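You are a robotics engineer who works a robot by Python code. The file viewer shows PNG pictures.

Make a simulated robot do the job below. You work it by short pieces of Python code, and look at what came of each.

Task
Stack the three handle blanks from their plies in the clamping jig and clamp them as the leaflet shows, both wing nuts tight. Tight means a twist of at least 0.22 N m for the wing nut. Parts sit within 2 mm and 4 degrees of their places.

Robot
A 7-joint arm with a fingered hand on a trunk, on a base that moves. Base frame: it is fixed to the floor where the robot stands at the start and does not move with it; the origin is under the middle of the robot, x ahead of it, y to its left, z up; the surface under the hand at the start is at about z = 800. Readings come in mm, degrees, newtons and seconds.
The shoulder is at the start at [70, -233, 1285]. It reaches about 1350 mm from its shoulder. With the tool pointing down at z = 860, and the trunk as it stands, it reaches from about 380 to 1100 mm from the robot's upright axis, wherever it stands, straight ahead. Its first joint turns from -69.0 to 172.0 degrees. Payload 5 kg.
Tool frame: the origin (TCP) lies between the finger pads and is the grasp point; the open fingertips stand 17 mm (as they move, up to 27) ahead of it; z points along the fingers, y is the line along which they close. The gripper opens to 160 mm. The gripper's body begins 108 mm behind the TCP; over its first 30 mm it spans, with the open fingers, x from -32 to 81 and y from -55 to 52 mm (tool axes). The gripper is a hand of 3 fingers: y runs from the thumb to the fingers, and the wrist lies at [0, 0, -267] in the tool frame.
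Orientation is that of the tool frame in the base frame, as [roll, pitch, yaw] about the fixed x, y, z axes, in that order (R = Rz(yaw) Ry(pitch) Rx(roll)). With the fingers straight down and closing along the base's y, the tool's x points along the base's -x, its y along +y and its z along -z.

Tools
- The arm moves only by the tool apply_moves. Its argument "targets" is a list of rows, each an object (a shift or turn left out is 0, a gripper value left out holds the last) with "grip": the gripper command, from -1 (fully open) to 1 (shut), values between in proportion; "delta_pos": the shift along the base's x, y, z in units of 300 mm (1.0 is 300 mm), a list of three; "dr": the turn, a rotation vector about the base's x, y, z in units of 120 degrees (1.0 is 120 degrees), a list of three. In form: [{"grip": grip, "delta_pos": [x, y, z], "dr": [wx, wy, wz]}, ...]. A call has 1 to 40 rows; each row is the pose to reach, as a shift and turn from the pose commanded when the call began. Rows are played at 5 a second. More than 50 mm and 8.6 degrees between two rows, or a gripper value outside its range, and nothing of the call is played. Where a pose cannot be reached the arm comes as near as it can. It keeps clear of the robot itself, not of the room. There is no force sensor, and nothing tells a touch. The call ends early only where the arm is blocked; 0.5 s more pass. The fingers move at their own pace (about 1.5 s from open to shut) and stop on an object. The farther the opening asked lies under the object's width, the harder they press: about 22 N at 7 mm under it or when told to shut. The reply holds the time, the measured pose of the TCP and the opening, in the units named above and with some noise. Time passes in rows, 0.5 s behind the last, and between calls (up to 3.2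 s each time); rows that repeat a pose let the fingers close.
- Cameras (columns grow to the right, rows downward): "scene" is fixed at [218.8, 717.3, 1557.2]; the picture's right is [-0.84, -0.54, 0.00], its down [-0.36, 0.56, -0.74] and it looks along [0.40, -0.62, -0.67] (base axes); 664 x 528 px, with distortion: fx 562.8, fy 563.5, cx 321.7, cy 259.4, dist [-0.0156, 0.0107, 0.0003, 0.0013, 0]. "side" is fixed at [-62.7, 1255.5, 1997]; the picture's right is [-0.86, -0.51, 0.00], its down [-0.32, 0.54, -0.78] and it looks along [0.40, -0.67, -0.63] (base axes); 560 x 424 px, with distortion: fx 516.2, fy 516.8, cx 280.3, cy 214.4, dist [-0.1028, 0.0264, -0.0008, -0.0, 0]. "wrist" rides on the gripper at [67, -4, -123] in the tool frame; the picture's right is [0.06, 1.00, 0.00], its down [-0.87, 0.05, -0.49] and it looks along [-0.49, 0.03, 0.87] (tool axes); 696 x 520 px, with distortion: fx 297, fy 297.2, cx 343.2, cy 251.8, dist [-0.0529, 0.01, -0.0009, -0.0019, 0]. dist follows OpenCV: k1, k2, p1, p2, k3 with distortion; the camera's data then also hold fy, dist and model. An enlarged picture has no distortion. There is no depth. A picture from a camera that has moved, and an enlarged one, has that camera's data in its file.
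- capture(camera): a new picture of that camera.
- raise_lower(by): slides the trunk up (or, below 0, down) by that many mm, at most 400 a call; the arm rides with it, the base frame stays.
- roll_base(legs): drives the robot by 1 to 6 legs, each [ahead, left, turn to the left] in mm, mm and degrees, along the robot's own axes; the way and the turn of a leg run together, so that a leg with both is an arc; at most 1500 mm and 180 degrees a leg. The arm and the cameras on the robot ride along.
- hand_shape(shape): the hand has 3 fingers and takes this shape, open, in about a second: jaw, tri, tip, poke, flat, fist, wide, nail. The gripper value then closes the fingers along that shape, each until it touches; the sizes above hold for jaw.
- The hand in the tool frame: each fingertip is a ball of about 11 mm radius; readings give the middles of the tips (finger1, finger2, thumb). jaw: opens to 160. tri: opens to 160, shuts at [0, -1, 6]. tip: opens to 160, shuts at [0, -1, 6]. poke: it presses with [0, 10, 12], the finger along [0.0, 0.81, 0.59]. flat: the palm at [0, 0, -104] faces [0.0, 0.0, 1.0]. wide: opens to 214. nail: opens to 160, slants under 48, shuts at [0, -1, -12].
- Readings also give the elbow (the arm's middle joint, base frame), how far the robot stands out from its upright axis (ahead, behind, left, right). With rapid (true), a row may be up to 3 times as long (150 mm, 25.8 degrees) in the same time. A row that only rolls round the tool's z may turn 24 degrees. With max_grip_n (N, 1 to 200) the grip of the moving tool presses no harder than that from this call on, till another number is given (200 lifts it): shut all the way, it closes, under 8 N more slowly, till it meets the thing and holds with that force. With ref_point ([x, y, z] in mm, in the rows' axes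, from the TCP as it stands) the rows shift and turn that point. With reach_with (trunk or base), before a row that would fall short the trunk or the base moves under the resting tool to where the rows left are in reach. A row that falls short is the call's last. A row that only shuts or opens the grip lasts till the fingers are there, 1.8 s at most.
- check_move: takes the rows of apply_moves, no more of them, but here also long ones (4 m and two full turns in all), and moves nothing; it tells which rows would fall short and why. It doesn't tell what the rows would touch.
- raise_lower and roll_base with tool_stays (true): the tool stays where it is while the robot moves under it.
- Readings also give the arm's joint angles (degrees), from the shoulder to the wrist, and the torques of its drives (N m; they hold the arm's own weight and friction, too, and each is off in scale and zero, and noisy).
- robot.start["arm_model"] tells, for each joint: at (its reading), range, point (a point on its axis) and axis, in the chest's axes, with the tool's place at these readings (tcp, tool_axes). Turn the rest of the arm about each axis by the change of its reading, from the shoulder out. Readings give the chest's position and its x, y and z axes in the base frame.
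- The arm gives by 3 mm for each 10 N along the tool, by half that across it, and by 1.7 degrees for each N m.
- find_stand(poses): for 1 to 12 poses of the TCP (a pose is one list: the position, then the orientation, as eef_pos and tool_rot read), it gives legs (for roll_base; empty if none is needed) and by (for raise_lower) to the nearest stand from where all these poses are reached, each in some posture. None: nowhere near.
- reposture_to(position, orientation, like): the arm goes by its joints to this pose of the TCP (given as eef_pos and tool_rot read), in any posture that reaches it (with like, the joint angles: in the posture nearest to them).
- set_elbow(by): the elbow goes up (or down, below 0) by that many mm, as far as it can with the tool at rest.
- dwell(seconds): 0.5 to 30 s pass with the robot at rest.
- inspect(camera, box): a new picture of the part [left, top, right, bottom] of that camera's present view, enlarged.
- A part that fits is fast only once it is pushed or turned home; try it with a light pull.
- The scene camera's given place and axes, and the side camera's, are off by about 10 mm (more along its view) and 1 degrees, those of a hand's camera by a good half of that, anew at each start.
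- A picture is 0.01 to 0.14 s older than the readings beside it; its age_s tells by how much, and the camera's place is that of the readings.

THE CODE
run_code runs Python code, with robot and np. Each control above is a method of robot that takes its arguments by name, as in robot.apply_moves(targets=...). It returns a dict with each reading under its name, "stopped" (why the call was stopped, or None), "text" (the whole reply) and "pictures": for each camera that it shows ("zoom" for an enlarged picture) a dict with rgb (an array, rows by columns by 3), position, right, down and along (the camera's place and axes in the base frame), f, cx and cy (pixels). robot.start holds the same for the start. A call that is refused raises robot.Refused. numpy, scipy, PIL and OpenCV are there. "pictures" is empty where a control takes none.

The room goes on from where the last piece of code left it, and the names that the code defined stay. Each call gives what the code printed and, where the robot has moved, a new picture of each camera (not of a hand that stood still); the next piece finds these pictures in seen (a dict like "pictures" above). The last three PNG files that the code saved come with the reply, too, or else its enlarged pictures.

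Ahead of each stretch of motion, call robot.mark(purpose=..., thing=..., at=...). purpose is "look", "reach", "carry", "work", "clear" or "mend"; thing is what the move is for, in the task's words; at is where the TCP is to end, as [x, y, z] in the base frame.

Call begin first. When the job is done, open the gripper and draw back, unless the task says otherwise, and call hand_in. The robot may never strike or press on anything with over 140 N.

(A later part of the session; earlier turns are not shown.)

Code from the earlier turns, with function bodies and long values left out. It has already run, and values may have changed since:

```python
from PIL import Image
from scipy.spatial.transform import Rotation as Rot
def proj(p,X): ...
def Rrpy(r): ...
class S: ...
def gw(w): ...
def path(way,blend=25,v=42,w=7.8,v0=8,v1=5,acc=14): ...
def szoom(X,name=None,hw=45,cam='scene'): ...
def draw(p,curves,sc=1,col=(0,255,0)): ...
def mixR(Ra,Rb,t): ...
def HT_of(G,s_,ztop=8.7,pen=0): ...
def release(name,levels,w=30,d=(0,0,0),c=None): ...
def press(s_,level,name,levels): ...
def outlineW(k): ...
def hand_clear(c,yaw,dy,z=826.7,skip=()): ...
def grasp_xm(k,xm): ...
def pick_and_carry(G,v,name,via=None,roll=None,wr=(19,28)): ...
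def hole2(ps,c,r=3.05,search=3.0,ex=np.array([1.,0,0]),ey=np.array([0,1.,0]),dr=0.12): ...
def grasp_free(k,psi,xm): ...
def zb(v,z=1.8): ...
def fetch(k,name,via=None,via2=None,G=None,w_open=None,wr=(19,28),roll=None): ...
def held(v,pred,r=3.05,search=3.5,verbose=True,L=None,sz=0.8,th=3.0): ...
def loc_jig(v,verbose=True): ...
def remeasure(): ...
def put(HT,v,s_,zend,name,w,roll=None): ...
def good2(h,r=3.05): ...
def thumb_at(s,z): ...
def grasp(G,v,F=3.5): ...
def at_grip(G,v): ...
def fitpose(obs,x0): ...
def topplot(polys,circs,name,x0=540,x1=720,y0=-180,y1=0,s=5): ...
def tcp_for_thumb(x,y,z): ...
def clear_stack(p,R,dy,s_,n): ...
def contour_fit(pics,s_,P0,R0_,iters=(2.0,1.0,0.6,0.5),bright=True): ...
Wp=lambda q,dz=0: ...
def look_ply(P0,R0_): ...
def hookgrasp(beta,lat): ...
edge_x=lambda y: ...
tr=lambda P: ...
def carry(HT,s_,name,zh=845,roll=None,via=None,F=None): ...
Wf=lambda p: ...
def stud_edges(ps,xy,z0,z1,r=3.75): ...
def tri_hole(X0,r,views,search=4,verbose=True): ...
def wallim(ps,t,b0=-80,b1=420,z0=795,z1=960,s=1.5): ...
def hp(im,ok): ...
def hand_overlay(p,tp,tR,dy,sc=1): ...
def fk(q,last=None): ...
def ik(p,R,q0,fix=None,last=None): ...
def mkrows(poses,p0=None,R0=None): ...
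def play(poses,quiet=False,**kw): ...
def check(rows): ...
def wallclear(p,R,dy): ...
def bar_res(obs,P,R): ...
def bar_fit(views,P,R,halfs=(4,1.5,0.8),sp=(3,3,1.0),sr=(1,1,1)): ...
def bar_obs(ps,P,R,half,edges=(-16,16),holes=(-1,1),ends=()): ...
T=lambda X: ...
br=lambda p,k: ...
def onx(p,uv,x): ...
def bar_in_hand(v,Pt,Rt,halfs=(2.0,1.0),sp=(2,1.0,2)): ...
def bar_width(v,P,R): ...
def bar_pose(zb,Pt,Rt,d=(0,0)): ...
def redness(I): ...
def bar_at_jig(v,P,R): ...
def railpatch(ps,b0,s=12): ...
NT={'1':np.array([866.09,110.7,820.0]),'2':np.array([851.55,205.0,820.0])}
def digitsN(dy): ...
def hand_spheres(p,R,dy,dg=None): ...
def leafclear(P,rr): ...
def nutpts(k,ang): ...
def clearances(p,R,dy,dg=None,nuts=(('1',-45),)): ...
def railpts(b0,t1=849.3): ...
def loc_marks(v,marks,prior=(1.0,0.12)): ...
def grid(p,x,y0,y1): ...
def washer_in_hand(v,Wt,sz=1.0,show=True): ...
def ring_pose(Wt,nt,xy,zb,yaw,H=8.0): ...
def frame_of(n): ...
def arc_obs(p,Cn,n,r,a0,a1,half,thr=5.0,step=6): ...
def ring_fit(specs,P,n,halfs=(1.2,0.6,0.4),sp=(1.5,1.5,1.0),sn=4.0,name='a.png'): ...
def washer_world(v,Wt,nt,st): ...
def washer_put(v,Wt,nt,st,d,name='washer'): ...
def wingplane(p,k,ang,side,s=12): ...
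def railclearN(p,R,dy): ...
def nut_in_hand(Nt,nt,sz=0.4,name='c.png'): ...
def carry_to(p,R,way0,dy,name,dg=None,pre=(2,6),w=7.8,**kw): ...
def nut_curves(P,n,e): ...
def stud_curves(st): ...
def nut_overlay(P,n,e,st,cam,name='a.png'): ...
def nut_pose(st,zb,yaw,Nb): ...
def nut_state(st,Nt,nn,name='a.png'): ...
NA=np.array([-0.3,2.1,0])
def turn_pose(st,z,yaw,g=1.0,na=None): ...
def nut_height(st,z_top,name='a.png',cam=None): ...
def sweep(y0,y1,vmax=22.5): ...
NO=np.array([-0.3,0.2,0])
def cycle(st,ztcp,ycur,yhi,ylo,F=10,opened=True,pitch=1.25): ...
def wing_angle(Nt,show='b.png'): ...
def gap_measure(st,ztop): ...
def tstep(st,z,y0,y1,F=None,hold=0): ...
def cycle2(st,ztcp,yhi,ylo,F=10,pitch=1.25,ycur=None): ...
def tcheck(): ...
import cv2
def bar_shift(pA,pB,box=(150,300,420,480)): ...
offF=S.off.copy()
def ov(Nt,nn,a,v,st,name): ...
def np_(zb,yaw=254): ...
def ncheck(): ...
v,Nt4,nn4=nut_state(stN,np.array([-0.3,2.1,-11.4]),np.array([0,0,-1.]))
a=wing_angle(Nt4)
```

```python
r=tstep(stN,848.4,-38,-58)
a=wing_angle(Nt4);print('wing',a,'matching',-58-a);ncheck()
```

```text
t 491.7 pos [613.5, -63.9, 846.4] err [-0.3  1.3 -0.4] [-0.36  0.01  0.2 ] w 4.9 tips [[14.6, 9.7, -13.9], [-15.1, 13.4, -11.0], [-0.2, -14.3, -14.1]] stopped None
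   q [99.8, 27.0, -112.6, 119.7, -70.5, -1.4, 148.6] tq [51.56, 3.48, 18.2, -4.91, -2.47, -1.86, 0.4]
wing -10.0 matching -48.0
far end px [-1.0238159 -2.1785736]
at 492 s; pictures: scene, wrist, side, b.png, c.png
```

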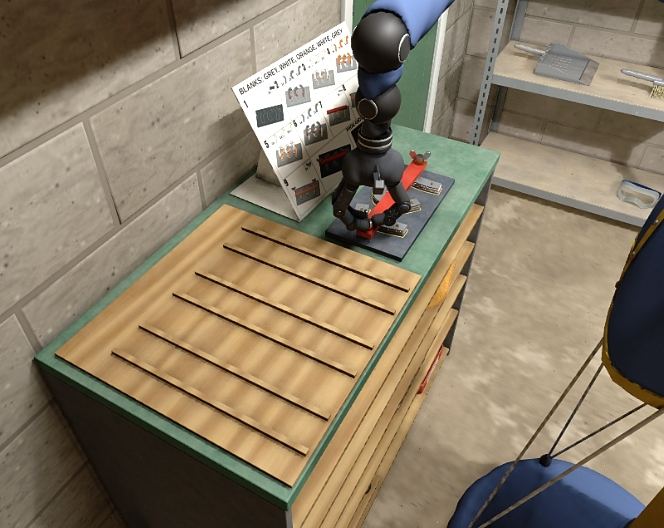

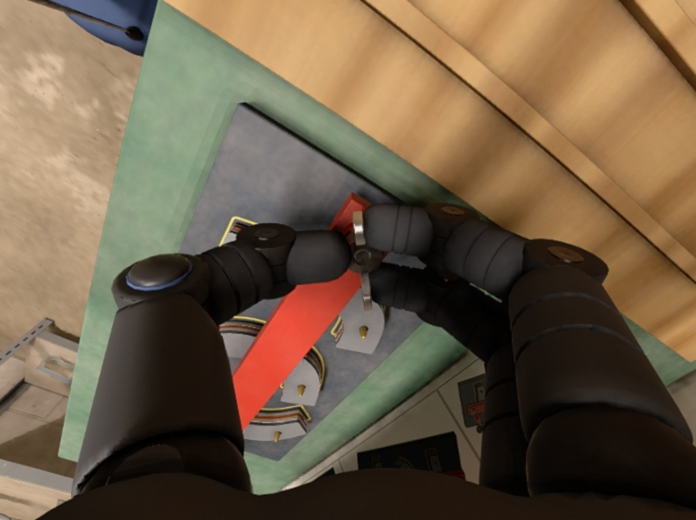

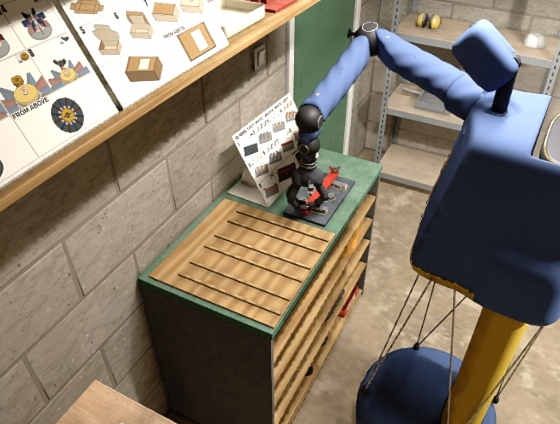

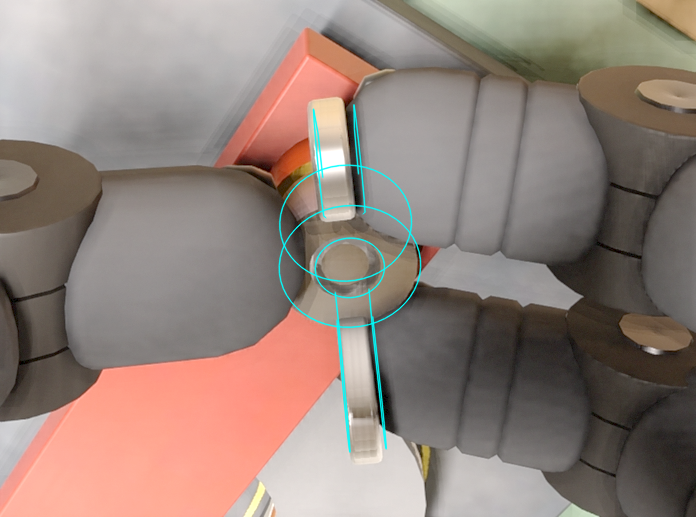

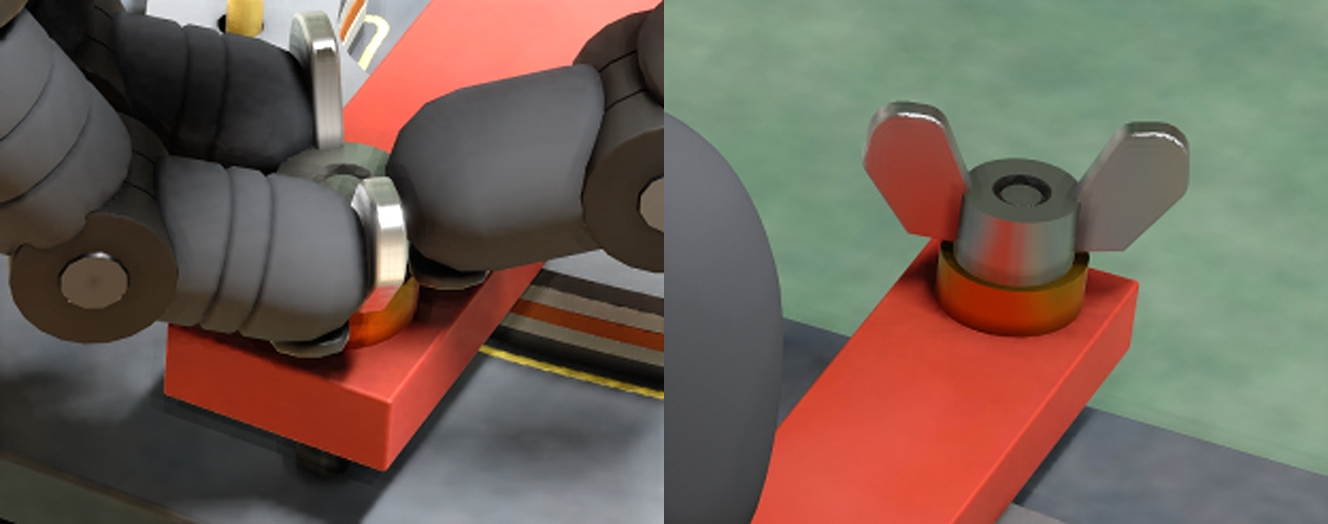

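```python
r=tstep(stN,848.35,-58,-77)
v,Nt4,nn4=nut_state(stN,Nt4,np.array([0,0,-1.]))
a=wing_angle(Nt4);print('wing',a,'matching',-77-a);ncheck()
```

```text
t 492.5 pos [613.2, -61.3, 849.9] err [-0.4  3.2  3.1] [-0.14  0.17  1.  ] w 5.0 tips [[14.9, 5.7, -14.0], [-15.2, 19.7, -9.9], [0.4, -16.0, -13.1]] stopped None
   q [98.7, 27.2, -111.3, 119.4, -71.5, -1.6, 166.6] tq [50.64, 6.81, 15.36, -4.35, -3.43, -0.97, 0.96]
outline pts 42 holes 0 res 0.01 sd [0.24 0.31 0.41 0.09 0.12 0.08] true-read [ 0.02  0.42  0.04 -0.03 -0.02 -0.04] true-cmd [-0.06  3.6   2.8 ]
  ring n [55, 30, 2, 5] res 0.28 top [-1.94 -1.35 11.85] tilt [-1.4 -0.4] sd [0.23 0.04 0.39 0.52 0.38]
  in hand [ -1.94   1.35 -11.85] [-1.4  0.4] bottom-stud [-0.53  0.97] z 849.94
wing -30.0 matching -47.0
far end px [-1.0423955 -2.1862066]
at 492 s; pictures: scene, wrist, side, a.png, b.png, c.png
```

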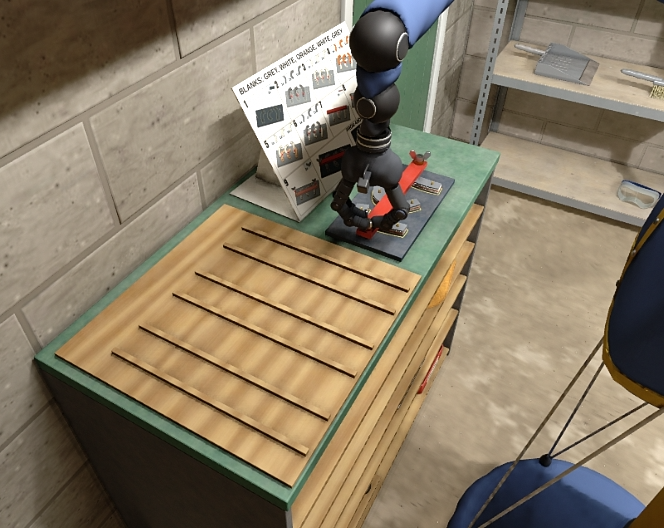

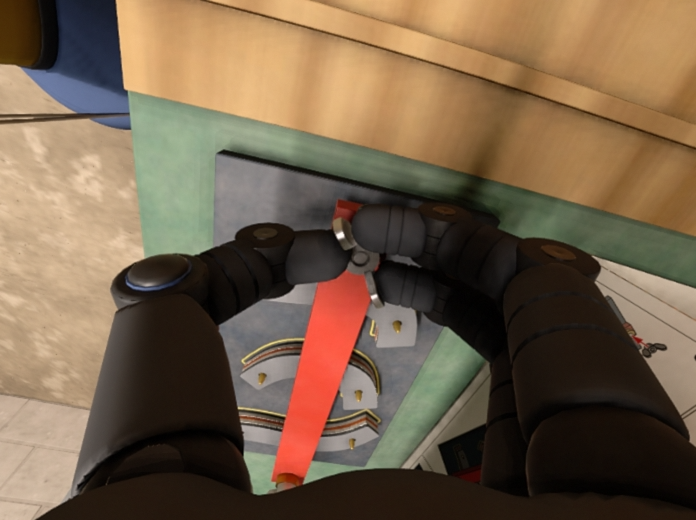

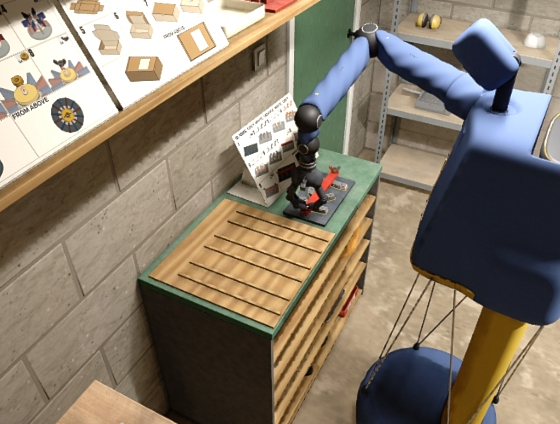

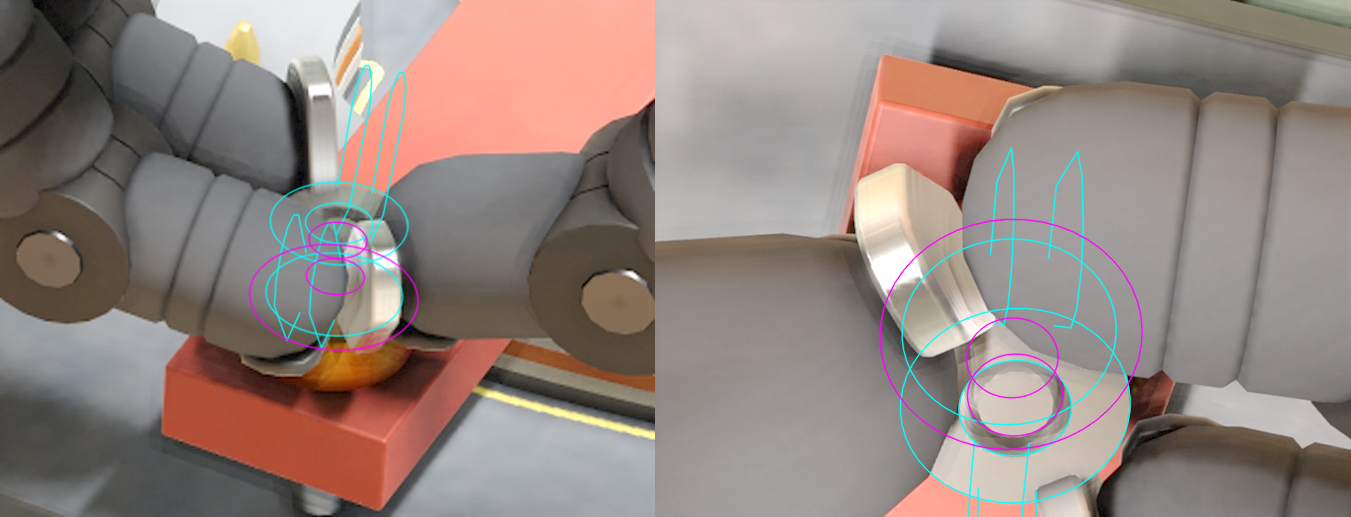

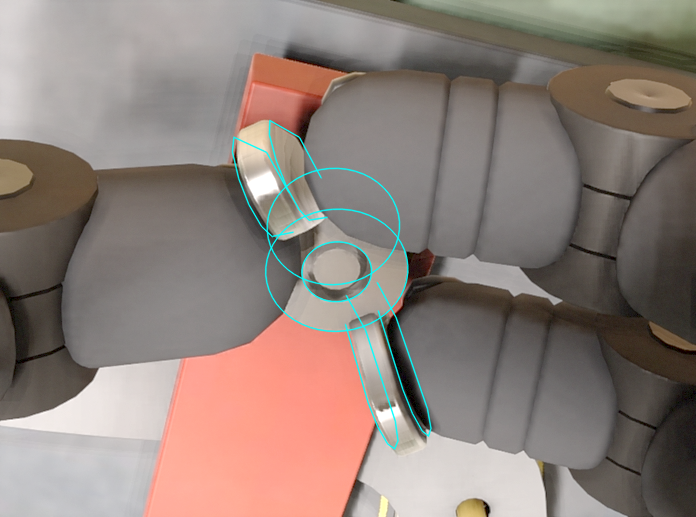

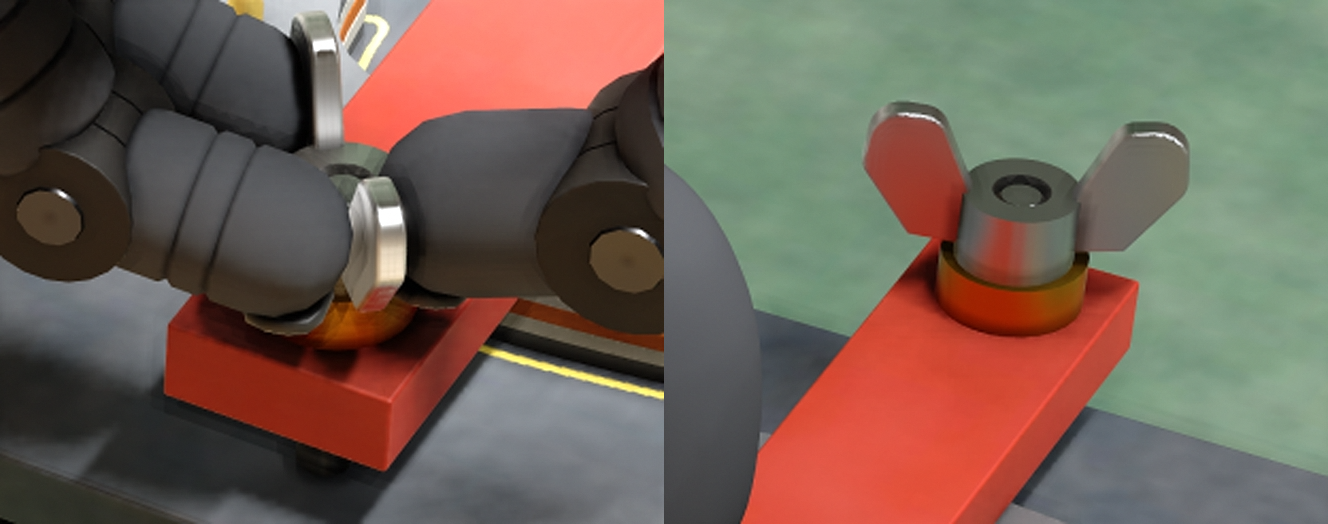

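```python
def wing_world(st,ztop=860.2,name=None):
    p=szoom([*st,862],hw=14);best=[]
    G=cv2.GaussianBlur(np.log(p['rgb'].astype(np.float32)+10),(0,0),1.2);M=np.sqrt((cv2.Sobel(G,cv2.CV_32F,1,0)**2+cv2.Sobel(G,cv2.CV_32F,0,1)**2).sum(2));M=np.minimum(M,1.0)
    for a in np.arange(0,180,0.5):
        e=np.array([np.cos(np.radians(a)),np.sin(np.radians(a)),0]);sc=0
        for c in nut_curves(np.r_[st,ztop],np.array([0,0,1.]),e)[3:]:
            X=np.vstack([np.linspace(c[i],c[i+1],8) for i in range(len(c)-1)]);uv=proj(p,X).astype(np.float32)
            sc+=cv2.remap(M,uv[None,:,0],uv[None,:,1],cv2.INTER_LINEAR).mean()
        best.append((sc,a))
    a=max(best)[1];e=np.array([np.cos(np.radians(a)),np.sin(np.radians(a)),0])
    if name: Image.fromarray(draw(br(p,1.0),[proj(p,c) for c in nut_curves(np.r_[st,ztop],np.array([0,0,1.]),e)],1,(0,255,255))).save(name)
    return a
aF=wing_world(stF,name='a.png');print(aF)
yF=aF+2
p0=S.p.copy();R0_=S.R
offN=S.off.copy();S.off=offF.copy()
pF_,RF_,_=turn_pose(stF,848.7,yF,1.0,(NA+NO)/2)
way=[(p0+[0,0,42],R0_,gw(54)),((p0+pF_)/2+[0,0,56],mixR(R0_,RF_,0.5),gw(40)),(pF_+[0,6,46],RF_,gw(34)),(pF_+[0,0,27],RF_,gw(34))]
g_=S.g;S.g=gw(54);rows=[(p0,R0_,gw(54))]+path(way,blend=22,v=44,v0=8,v1=5,acc=14,w=8.2);S.g=g_
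S.off=offN.copy()
def nutclear(p,R,g,st,a):
    P,rr=hand_spheres(p+[0,1.2,1.4],R,(1-g)*80+22);NT['x']=(*st,860.2);Q=nutpts('x',a)+[0,0,40]
    return round(float((np.linalg.norm(P[:,None]-Q[None],axis=2)-rr[:,None]).min()-1.7),1)
print(len(rows));print([(nutclear(*q,stN,133),nutclear(*q,stF,aF),float(clearances(q[0],q[1],76,nuts=())['leaf'])) for q in rows])
print(robot.check_move(targets=mkrows(rows))['text'][:100])
```

```text
23.5
18
[(11.3, 241.1, 100.1), (12.2, 241.2, 106.8), (25.1, 240.7, 118.6), (26.0, 222.0, 120.0), (22.9, 194.0, 121.9), (29.2, 166.8, 124.9), (42.4, 140.7, 129.0), (53.9, 116.1, 134.0), (68.4, 93.5, 139.9), (83.8, 72.1, 145.2), (101.3, 53.2, 150.8), (120.9, 38.8, 155.8), (138.8, 31.5, 159.4), (155.6, 25.3, 163.0), (170.2, 25.0, 156.8), (181.8, 28.3, 151.6), (186.9, 23.4, 144.9), (186.5, 16.3, 141.1)]
every row is in reach
fingertips at the last pose, as now bent (base frame): [[618.0, -335.0, 890.0]
at 492 s; pictures: scene, wrist, side, a.png
```

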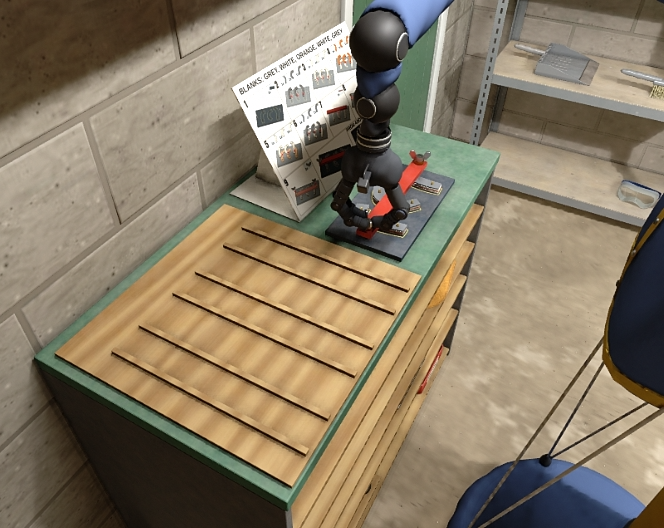

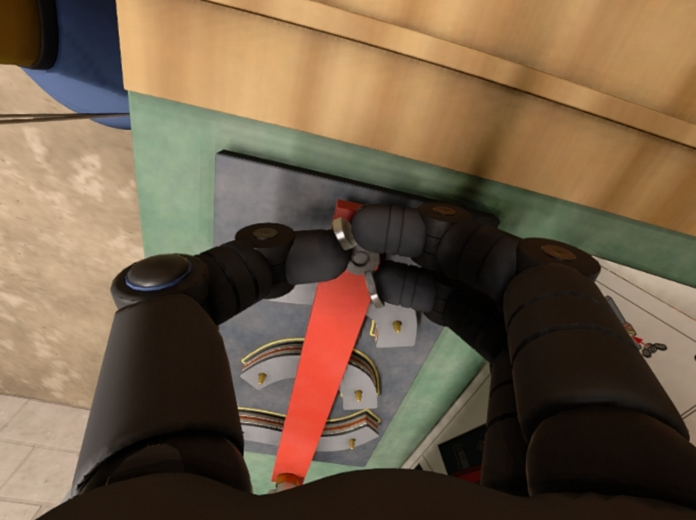

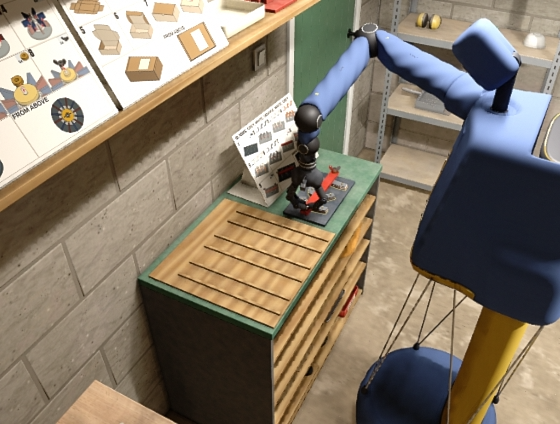

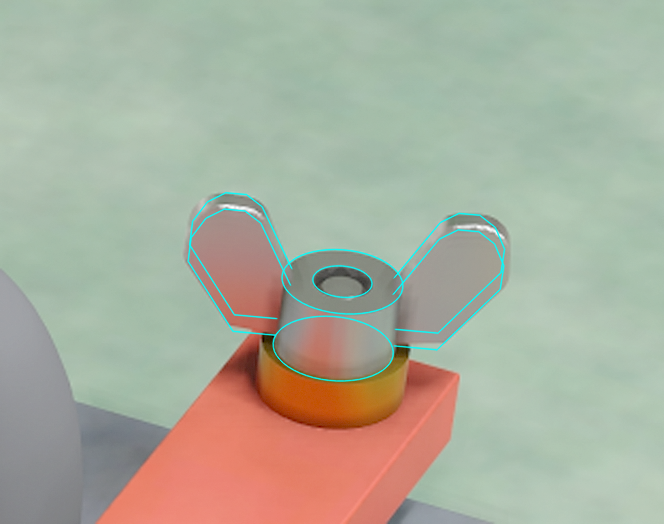

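```python
robot.mark(purpose='clear',thing='wing nut',at=[float(x) for x in (p0+[0,0,1.5]).round(0)])
r=play([(p0,R0_,gw(54))])
robot.mark(purpose='reach',thing='wing nut',at=[633,-332,849])
S.off=offF.copy()
pF_,RF_,_=turn_pose(stF,848.8,yF,1.0,(NA+NO)/2)
way=[(p0+[0,0,42],R0_,gw(54)),((p0+pF_)/2+[0,0,56],mixR(R0_,RF_,0.55),gw(40)),(pF_+[0,3,48],RF_,gw(34)),(pF_,RF_,gw(34))]
rows=path(way,blend=20,v=44,v0=8,v1=3,acc=12,w=8.2)
cl=[(nutclear(*q,stN,133),nutclear(*q,stF,aF)) for q in rows];print(len(rows),np.min(cl,0))
t=robot.check_move(targets=mkrows(rows))['text']
if 'every row' in t and np.min(cl)>4:
    r=play(rows)
    v,Nt2,nn2=nut_state(stF,np.array([-0.3,1.2,-11.4]),np.array([0,0,-1.]));print('wing',wing_angle(Nt2))
    aN=wing_world(stN,name='c.png');print('near wings',aN)
```

```text
t 493.8 pos [614.9, -64.1, 847.3] err [1.3 0.4 0.5] [-0.26  0.25  0.1 ] w 52.7 tips [[14.4, 39.8, -7.8], [-14.9, 37.5, -6.6], [0.0, -39.5, -7.7]] stopped None
   q [98.7, 27.4, -111.4, 119.3, -71.5, -1.7, 167.2] tq [49.92, -0.41, 20.71, 0.89, 0.02, 0.12, 0.52]
19 [11.8 12.8]
t 498.2 pos [633.6, -332.5, 849.1] err [-0.4  2.2  1.6] [-0.   -0.22 -0.  ] w 34.2 tips [[15.5, 28.0, -12.3], [-15.2, 28.0, -10.8], [0.0, -30.9, -14.0]] stopped None
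   q [108.8, 52.6, -125.5, 119.9, -66.9, -0.5, 38.3] tq [42.67, -7.89, 19.57, -0.55, 0.0, 0.13, 0.46]
outline pts 30 holes 0 res 0.02 sd [0.16 0.14 0.34 0.09 0.12 0.05] true-read [ 0.2   0.07  0.49  0.01  0.06 -0.05] true-cmd [-0.37  1.77  1.81]
  ring n [57, 54, 13, 1] res 0.34 top [ 0.1  -0.99 10.68] tilt [0.2 0.2] sd [0.15 0.03 0.27 0.43 0.34]
  in hand [  0.1    0.99 -10.68] [ 0.2 -0.2] bottom-stud [-0.06  0.37] z 848.49
wing -1.0
near wings 114.5
at 498 s; pictures: scene, wrist, side, a.png, b.png, c.png
```

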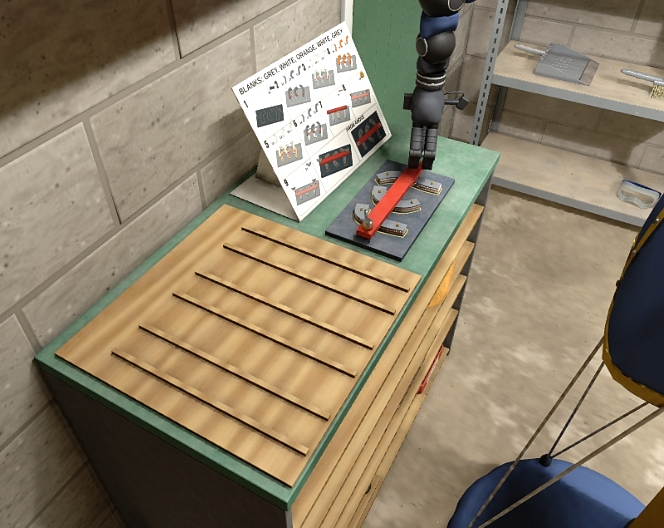

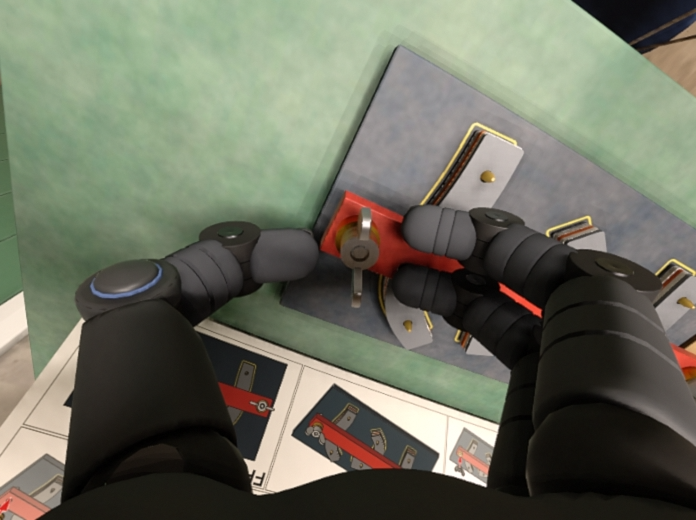

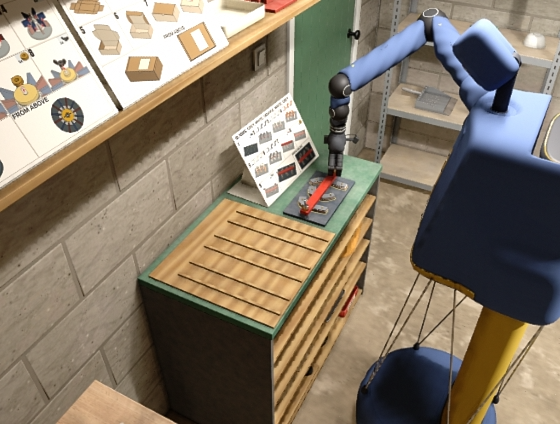

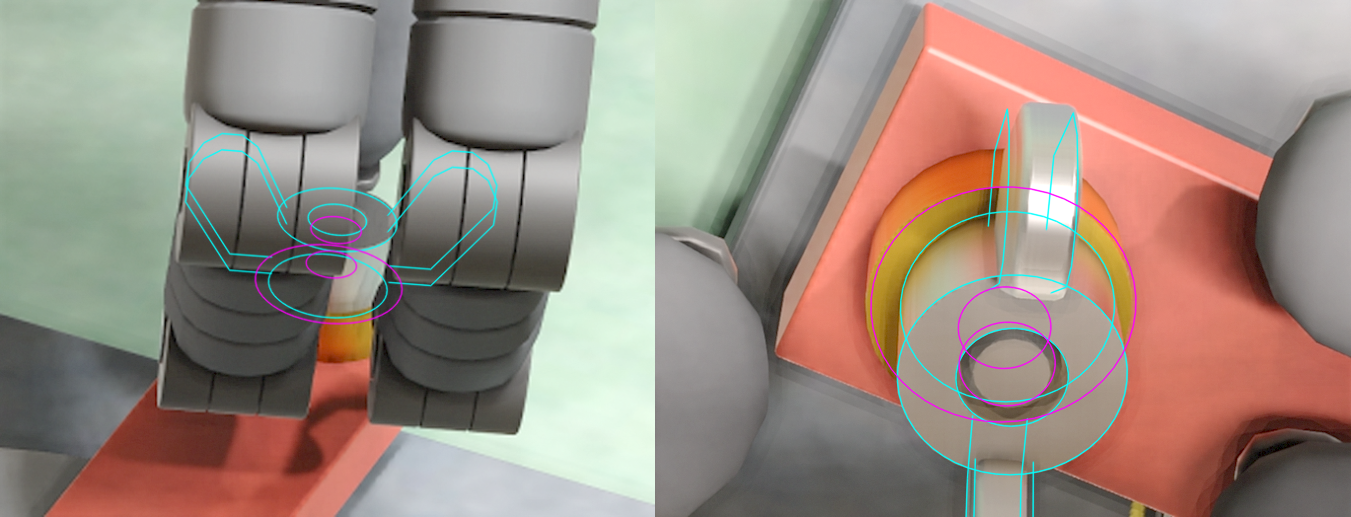

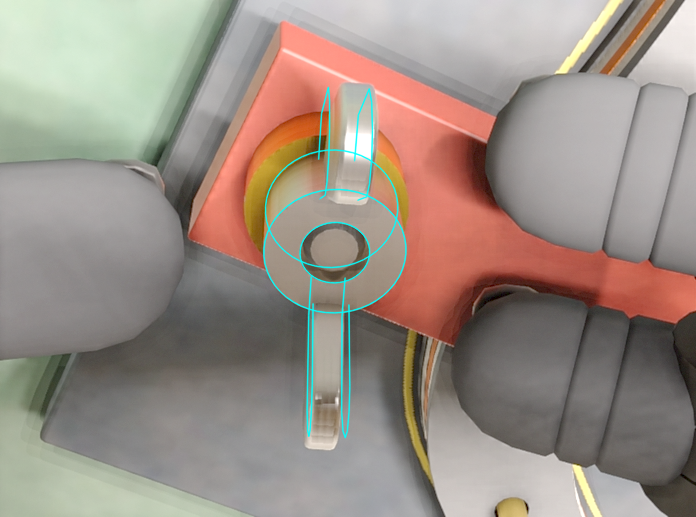

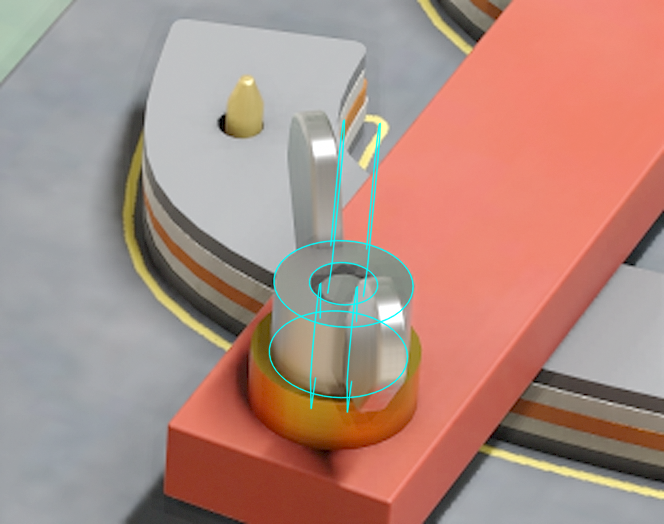

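```python
robot.mark(purpose='work',thing='wing nut',at=[633,-332,848])
pNref=szoom([*stN,852],hw=14)
S.off=np.array([-0.5,1.5,1.5])
y=yF;z=848.6
rows=[turn_pose(stF,z,y,gw(34)),turn_pose(stF,z,y,1.0)]+[turn_pose(stF,z,yy) for yy in (y-9,y-18)]
r=play(rows,max_grip_n=20);y-=18
def twist(r): return r['joint torques'][6]-0.42, Rot.from_matrix(Rrpy(r['tool_rot'])@S.R.T).as_rotvec(degrees=True)[2]
Nt2,nn2=nut_in_hand(np.array([-0.3,2.1,-11.4]),np.array([0,0,-1.]));a=wing_angle(Nt2);print('wing',a,'matching',y-a,'twist',twist(r))
a0=max(a,-4)
for k in range(6):
    if a0-a>6 or y-18<-104: break
    z-=0.06;r=play([turn_pose(stF,z,yy) for yy in (y-9,y-18)]);y-=18
    Nt2,nn2=nut_in_hand(Nt2,np.array([0,0,-1.]));a=wing_angle(Nt2);print('wing',a,'matching',y-a,'twist',twist(r))
pN1=szoom([*stN,852],hw=14);print('near end px',bar_shift(pNref,pN1,(150,340,420,520)))
Image.fromarray(np.hstack([pNref['rgb'],pN1['rgb']])).save('a.png')
```

```text
t 500.9 pos [634.2, -334.1, 848.8] err [0.5 1.9 1.7] [ 0.11 -0.09  0.3 ] w 4.7 tips [[14.9, 10.9, -11.9], [-14.3, 12.5, -10.4], [-0.2, -15.7, -13.7]] stopped None
   q [108.4, 52.8, -125.2, 119.7, -66.9, -0.7, 55.7] tq [42.47, -7.94, 19.99, -1.56, -0.08, -0.53, 0.34]
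  ring n [59, 34, 15, 1] res 0.47 top [-0.19 -2.24 10.72] tilt [2.  0.2] sd [0.17 0.03 0.31 0.46 0.35]
wing -7.0 matching 14.5 twist (-0.07999999999999996, np.float64(0.30008711415381834))
t 501.7 pos [633.1, -335.0, 848.0] err [0.1 0.9 1. ] [ 0.18 -0.13  0.3 ] w 4.8 tips [[15.0, 9.8, -12.6], [-15.1, 14.1, -12.2], [-0.2, -15.7, -13.7]] stopped None
   q [107.1, 53.5, -123.3, 119.8, -68.2, -1.1, 73.5] tq [42.11, -5.98, 20.15, -1.23, -1.2, -0.06, 0.46]
  ring n [60, 36, 13, 1] res 0.4 top [-0.31 -2.06 10.74] tilt [1.8 0.4] sd [0.13 0.03 0.23 0.45 0.32]
wing -7.0 matching -3.5 twist (0.040000000000000036, np.float64(0.3001741521533057))
t 502.4 pos [632.2, -333.3, 847.7] err [-0.2  2.3  0.7] [-0.01 -0.22  0.5 ] w 4.4 tips [[15.1, 9.0, -12.0], [-14.8, 13.8, -11.1], [-0.2, -15.7, -13.7]] stopped None
   q [106.1, 53.6, -122.3, 119.8, -68.8, -1.5, 91.3] tq [41.68, -5.77, 20.14, -1.78, -1.48, -0.47, 0.51]
  ring n [57, 33, 11, 1] res 0.31 top [-0.66 -1.78 10.86] tilt [0.8 0.2] sd [0.14 0.03 0.24 0.5  0.38]
wing -13.0 matching -15.5 twist (0.09000000000000002, np.float64(0.5001738983043273))
near end px [-0.23449436 -0.18139593]
at 502 s; pictures: scene, wrist, side, c.png, b.png, a.png
```

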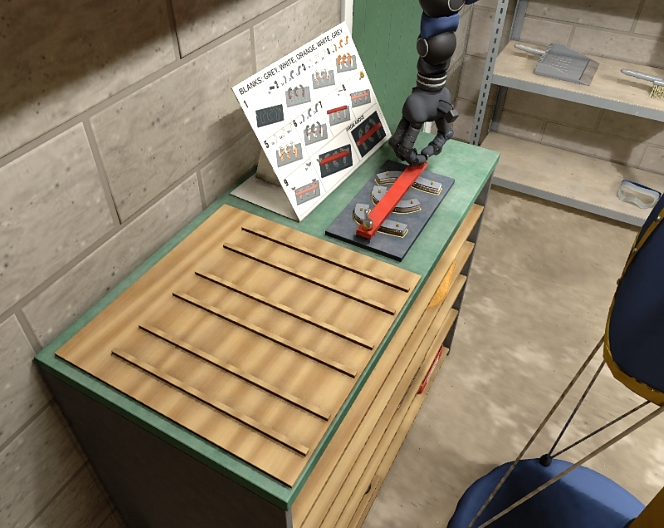

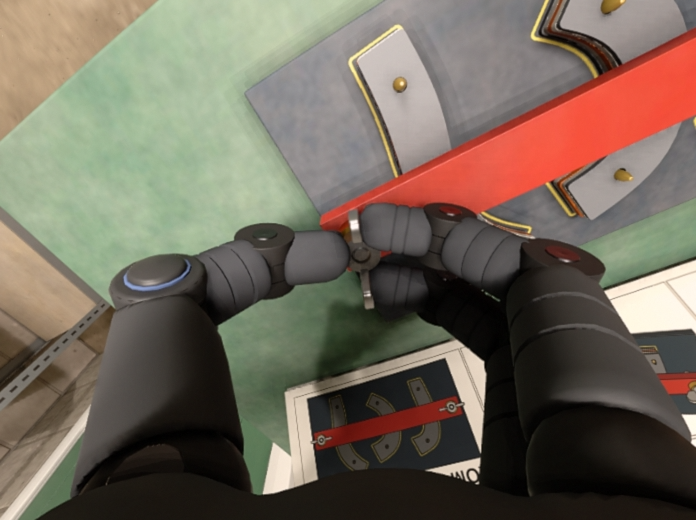

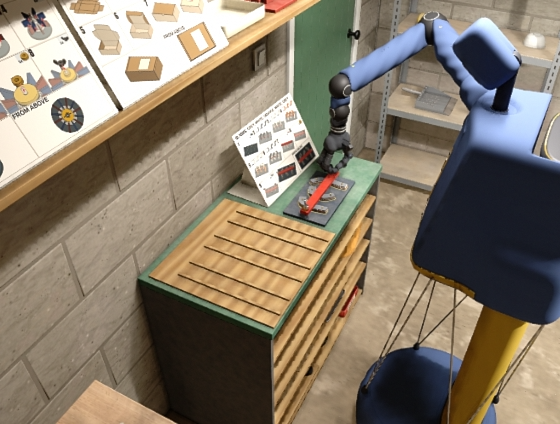

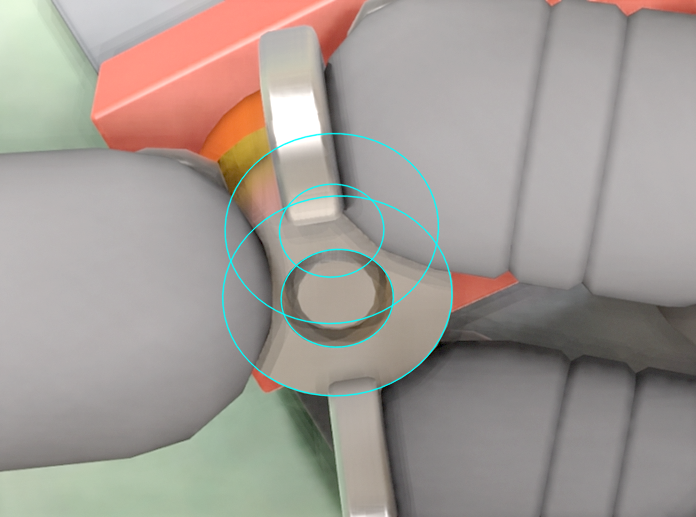

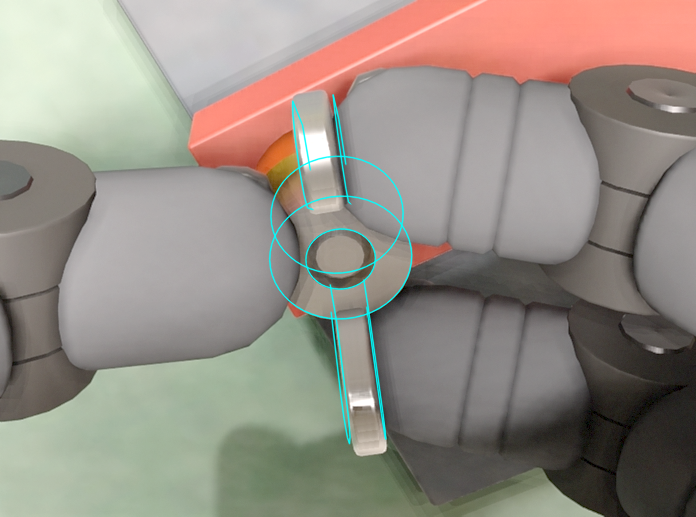

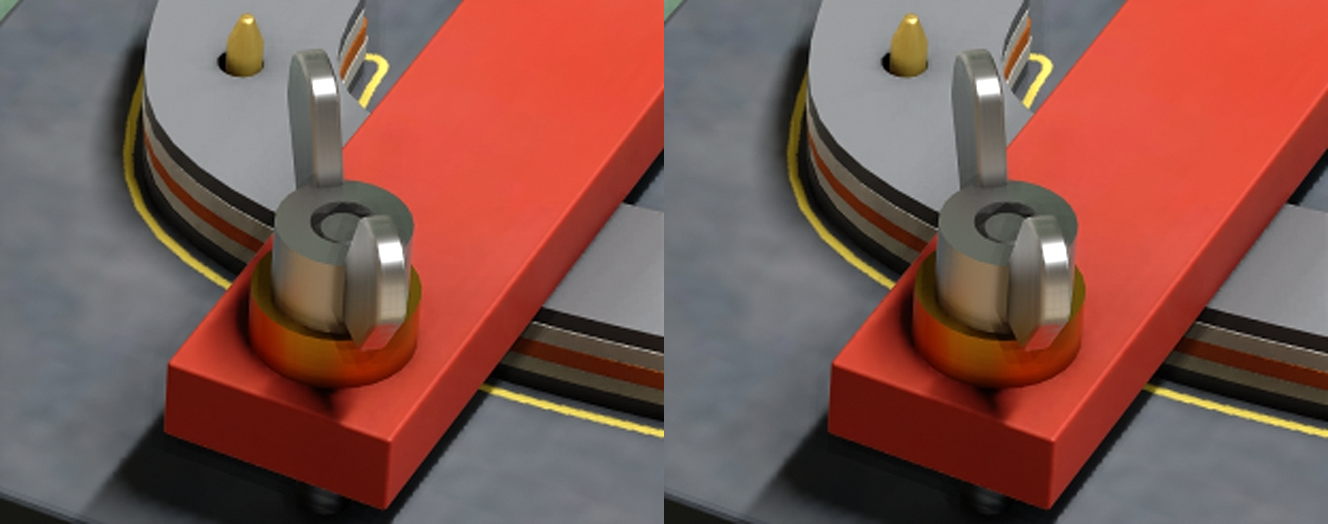

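```python
r=play([turn_pose(stF,z,yy) for yy in (y-7,y-13,y-16)]);y-=16
v,Nt2,nn2=nut_state(stF,Nt2,np.array([0,0,-1.]));a=wing_angle(Nt2);print('wing',a,'matching',y-a,'twist',twist(r))
pN1=szoom([*stN,852],hw=14);print('near end px',bar_shift(pNref,pN1,(150,340,420,520)))
Image.fromarray(np.hstack([pNref['rgb'],pN1['rgb']])).save('c.png')
```

```text
t 503.2 pos [632.9, -332.9, 848.1] err [0.9 2.3 1.1] [-0.07 -0.21  0.8 ] w 4.3 tips [[14.8, 7.6, -12.8], [-14.8, 13.8, -11.1], [-0.2, -15.7, -13.7]] stopped None
   q [106.2, 53.6, -122.0, 119.9, -69.2, -1.5, 107.3] tq [41.57, -4.94, 18.64, -2.22, -1.24, -0.67, 0.61]
outline pts 33 holes 0 res 0.03 sd [0.19 0.12 0.31 0.15 0.15 0.09] true-read [-0.63 -0.07  0.29  0.02 -0.01  0.2 ] true-cmd [0.28 2.07 1.34]
  ring n [56, 30, 6, 3] res 0.27 top [-0.47 -1.34 11.11] tilt [-0.1  1.1] sd [0.15 0.03 0.27 0.47 0.37]
  in hand [ -0.47   1.34 -11.11] [-0.1 -1.1] bottom-stud [0.5  0.09] z 847.94
wing -16.0 matching -28.5 twist (0.19, np.float64(0.8001735175277757))
near end px [-0.23575264 -0.24653423]
at 503 s; pictures: scene, wrist, side, a.png, b.png, c.png
```

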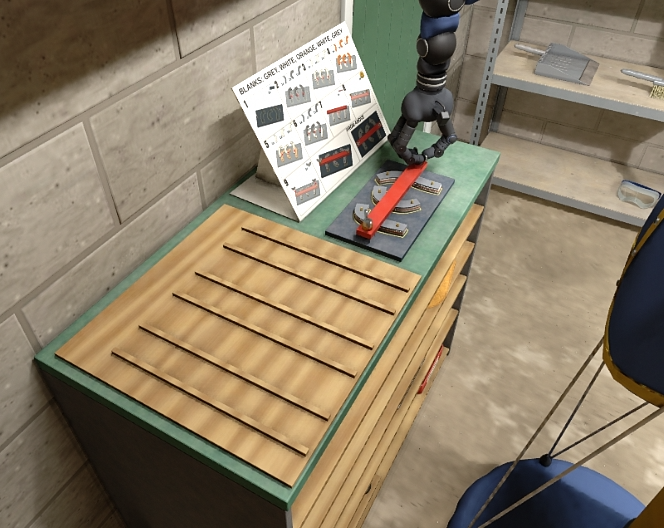

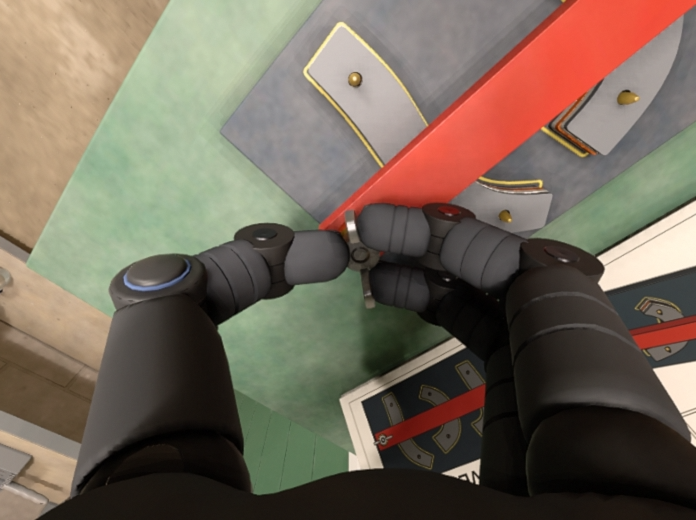

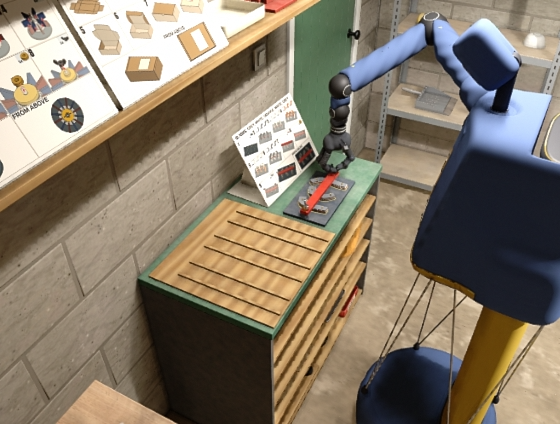

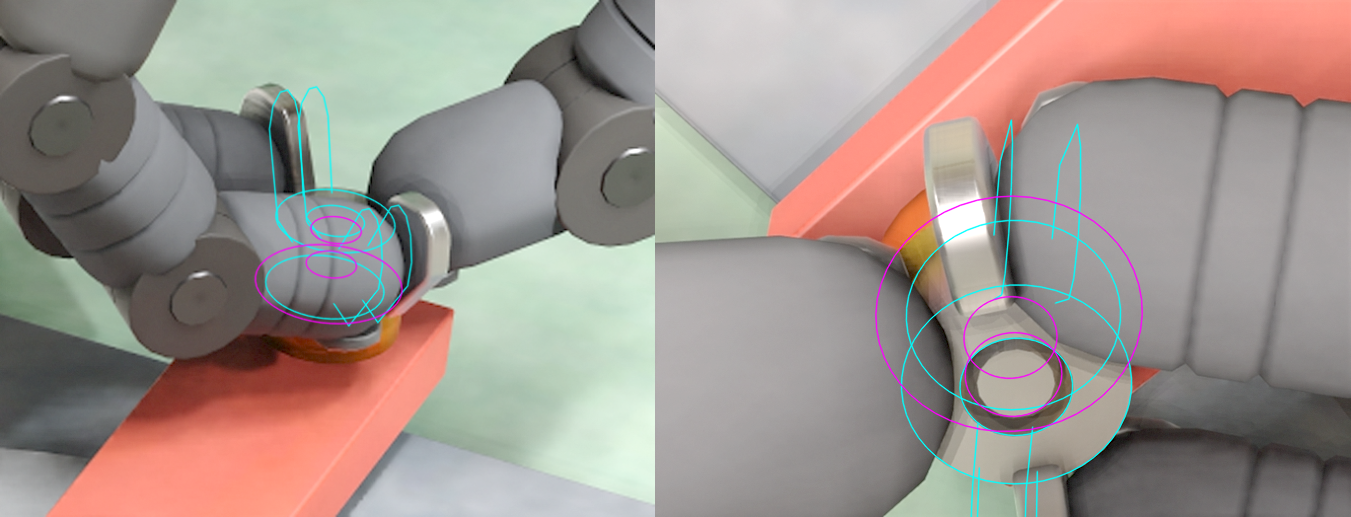

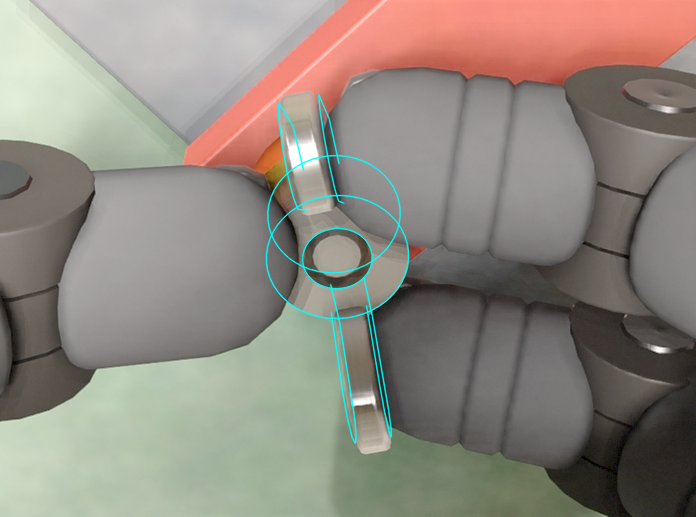

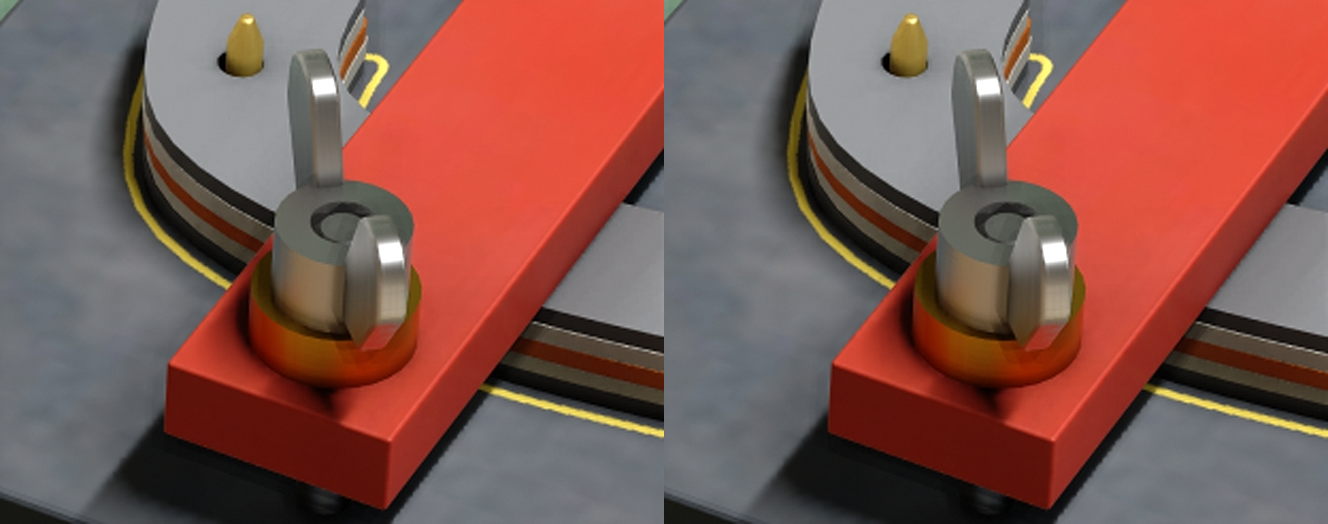

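```python
def fstep(d):
    global y,v,Nt2,nn2,r
    r=play([turn_pose(stF,z,yy) for yy in (y-0.45*d,y-0.82*d,y-d)]);y-=d
    v,Nt2,nn2=nut_state(stF,Nt2,np.array([0,0,-1.]));a=wing_angle(Nt2);print('wing',a,'matching',y-a,'twist',twist(r),'camera twist',Rot.from_matrix(v['tR']@S.R.T).as_rotvec(degrees=True).round(2))
    pN1=szoom([*stN,852],hw=14);print('near end px',bar_shift(pNref,pN1,(150,340,420,520)))
    Image.fromarray(np.hstack([pNref['rgb'],pN1['rgb']])).save('c.png')
fstep(14)
```

```text
t 504.1 pos [632.9, -331.5, 848.9] err [1.1 3.3 1.9] [-0.22 -0.02  1.  ] w 4.2 tips [[14.8, 7.0, -13.5], [-14.8, 16.3, -10.2], [-0.2, -15.7, -13.7]] stopped None
   q [105.2, 53.8, -120.5, 119.8, -70.2, -1.5, 121.1] tq [41.91, -3.6, 18.82, -3.2, -2.21, -0.81, 0.67]
outline pts 26 holes 0 res 0.02 sd [0.66 0.18 0.64 0.15 0.15 0.17] true-read [-0.5   0.12 -0.5  -0.01  0.01  0.13] true-cmd [0.44 2.74 1.91]
  ring n [58, 25, 6, 2] res 0.17 top [-0.73 -1.1  10.98] tilt [0.2 0.6] sd [0.15 0.03 0.25 0.46 0.34]
  in hand [ -0.73   1.1  -10.98] [ 0.2 -0.6] bottom-stud [0.44 0.41] z 848.37
wing -21.0 matching -37.5 twist (0.25000000000000006, np.float64(0.9998241978233788)) camera twist [-0.27 -0.01  1.09]
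near end px [-0.2272727  -0.34906685]
at 504 s; pictures: scene, wrist, side, a.png, b.png, c.png
```

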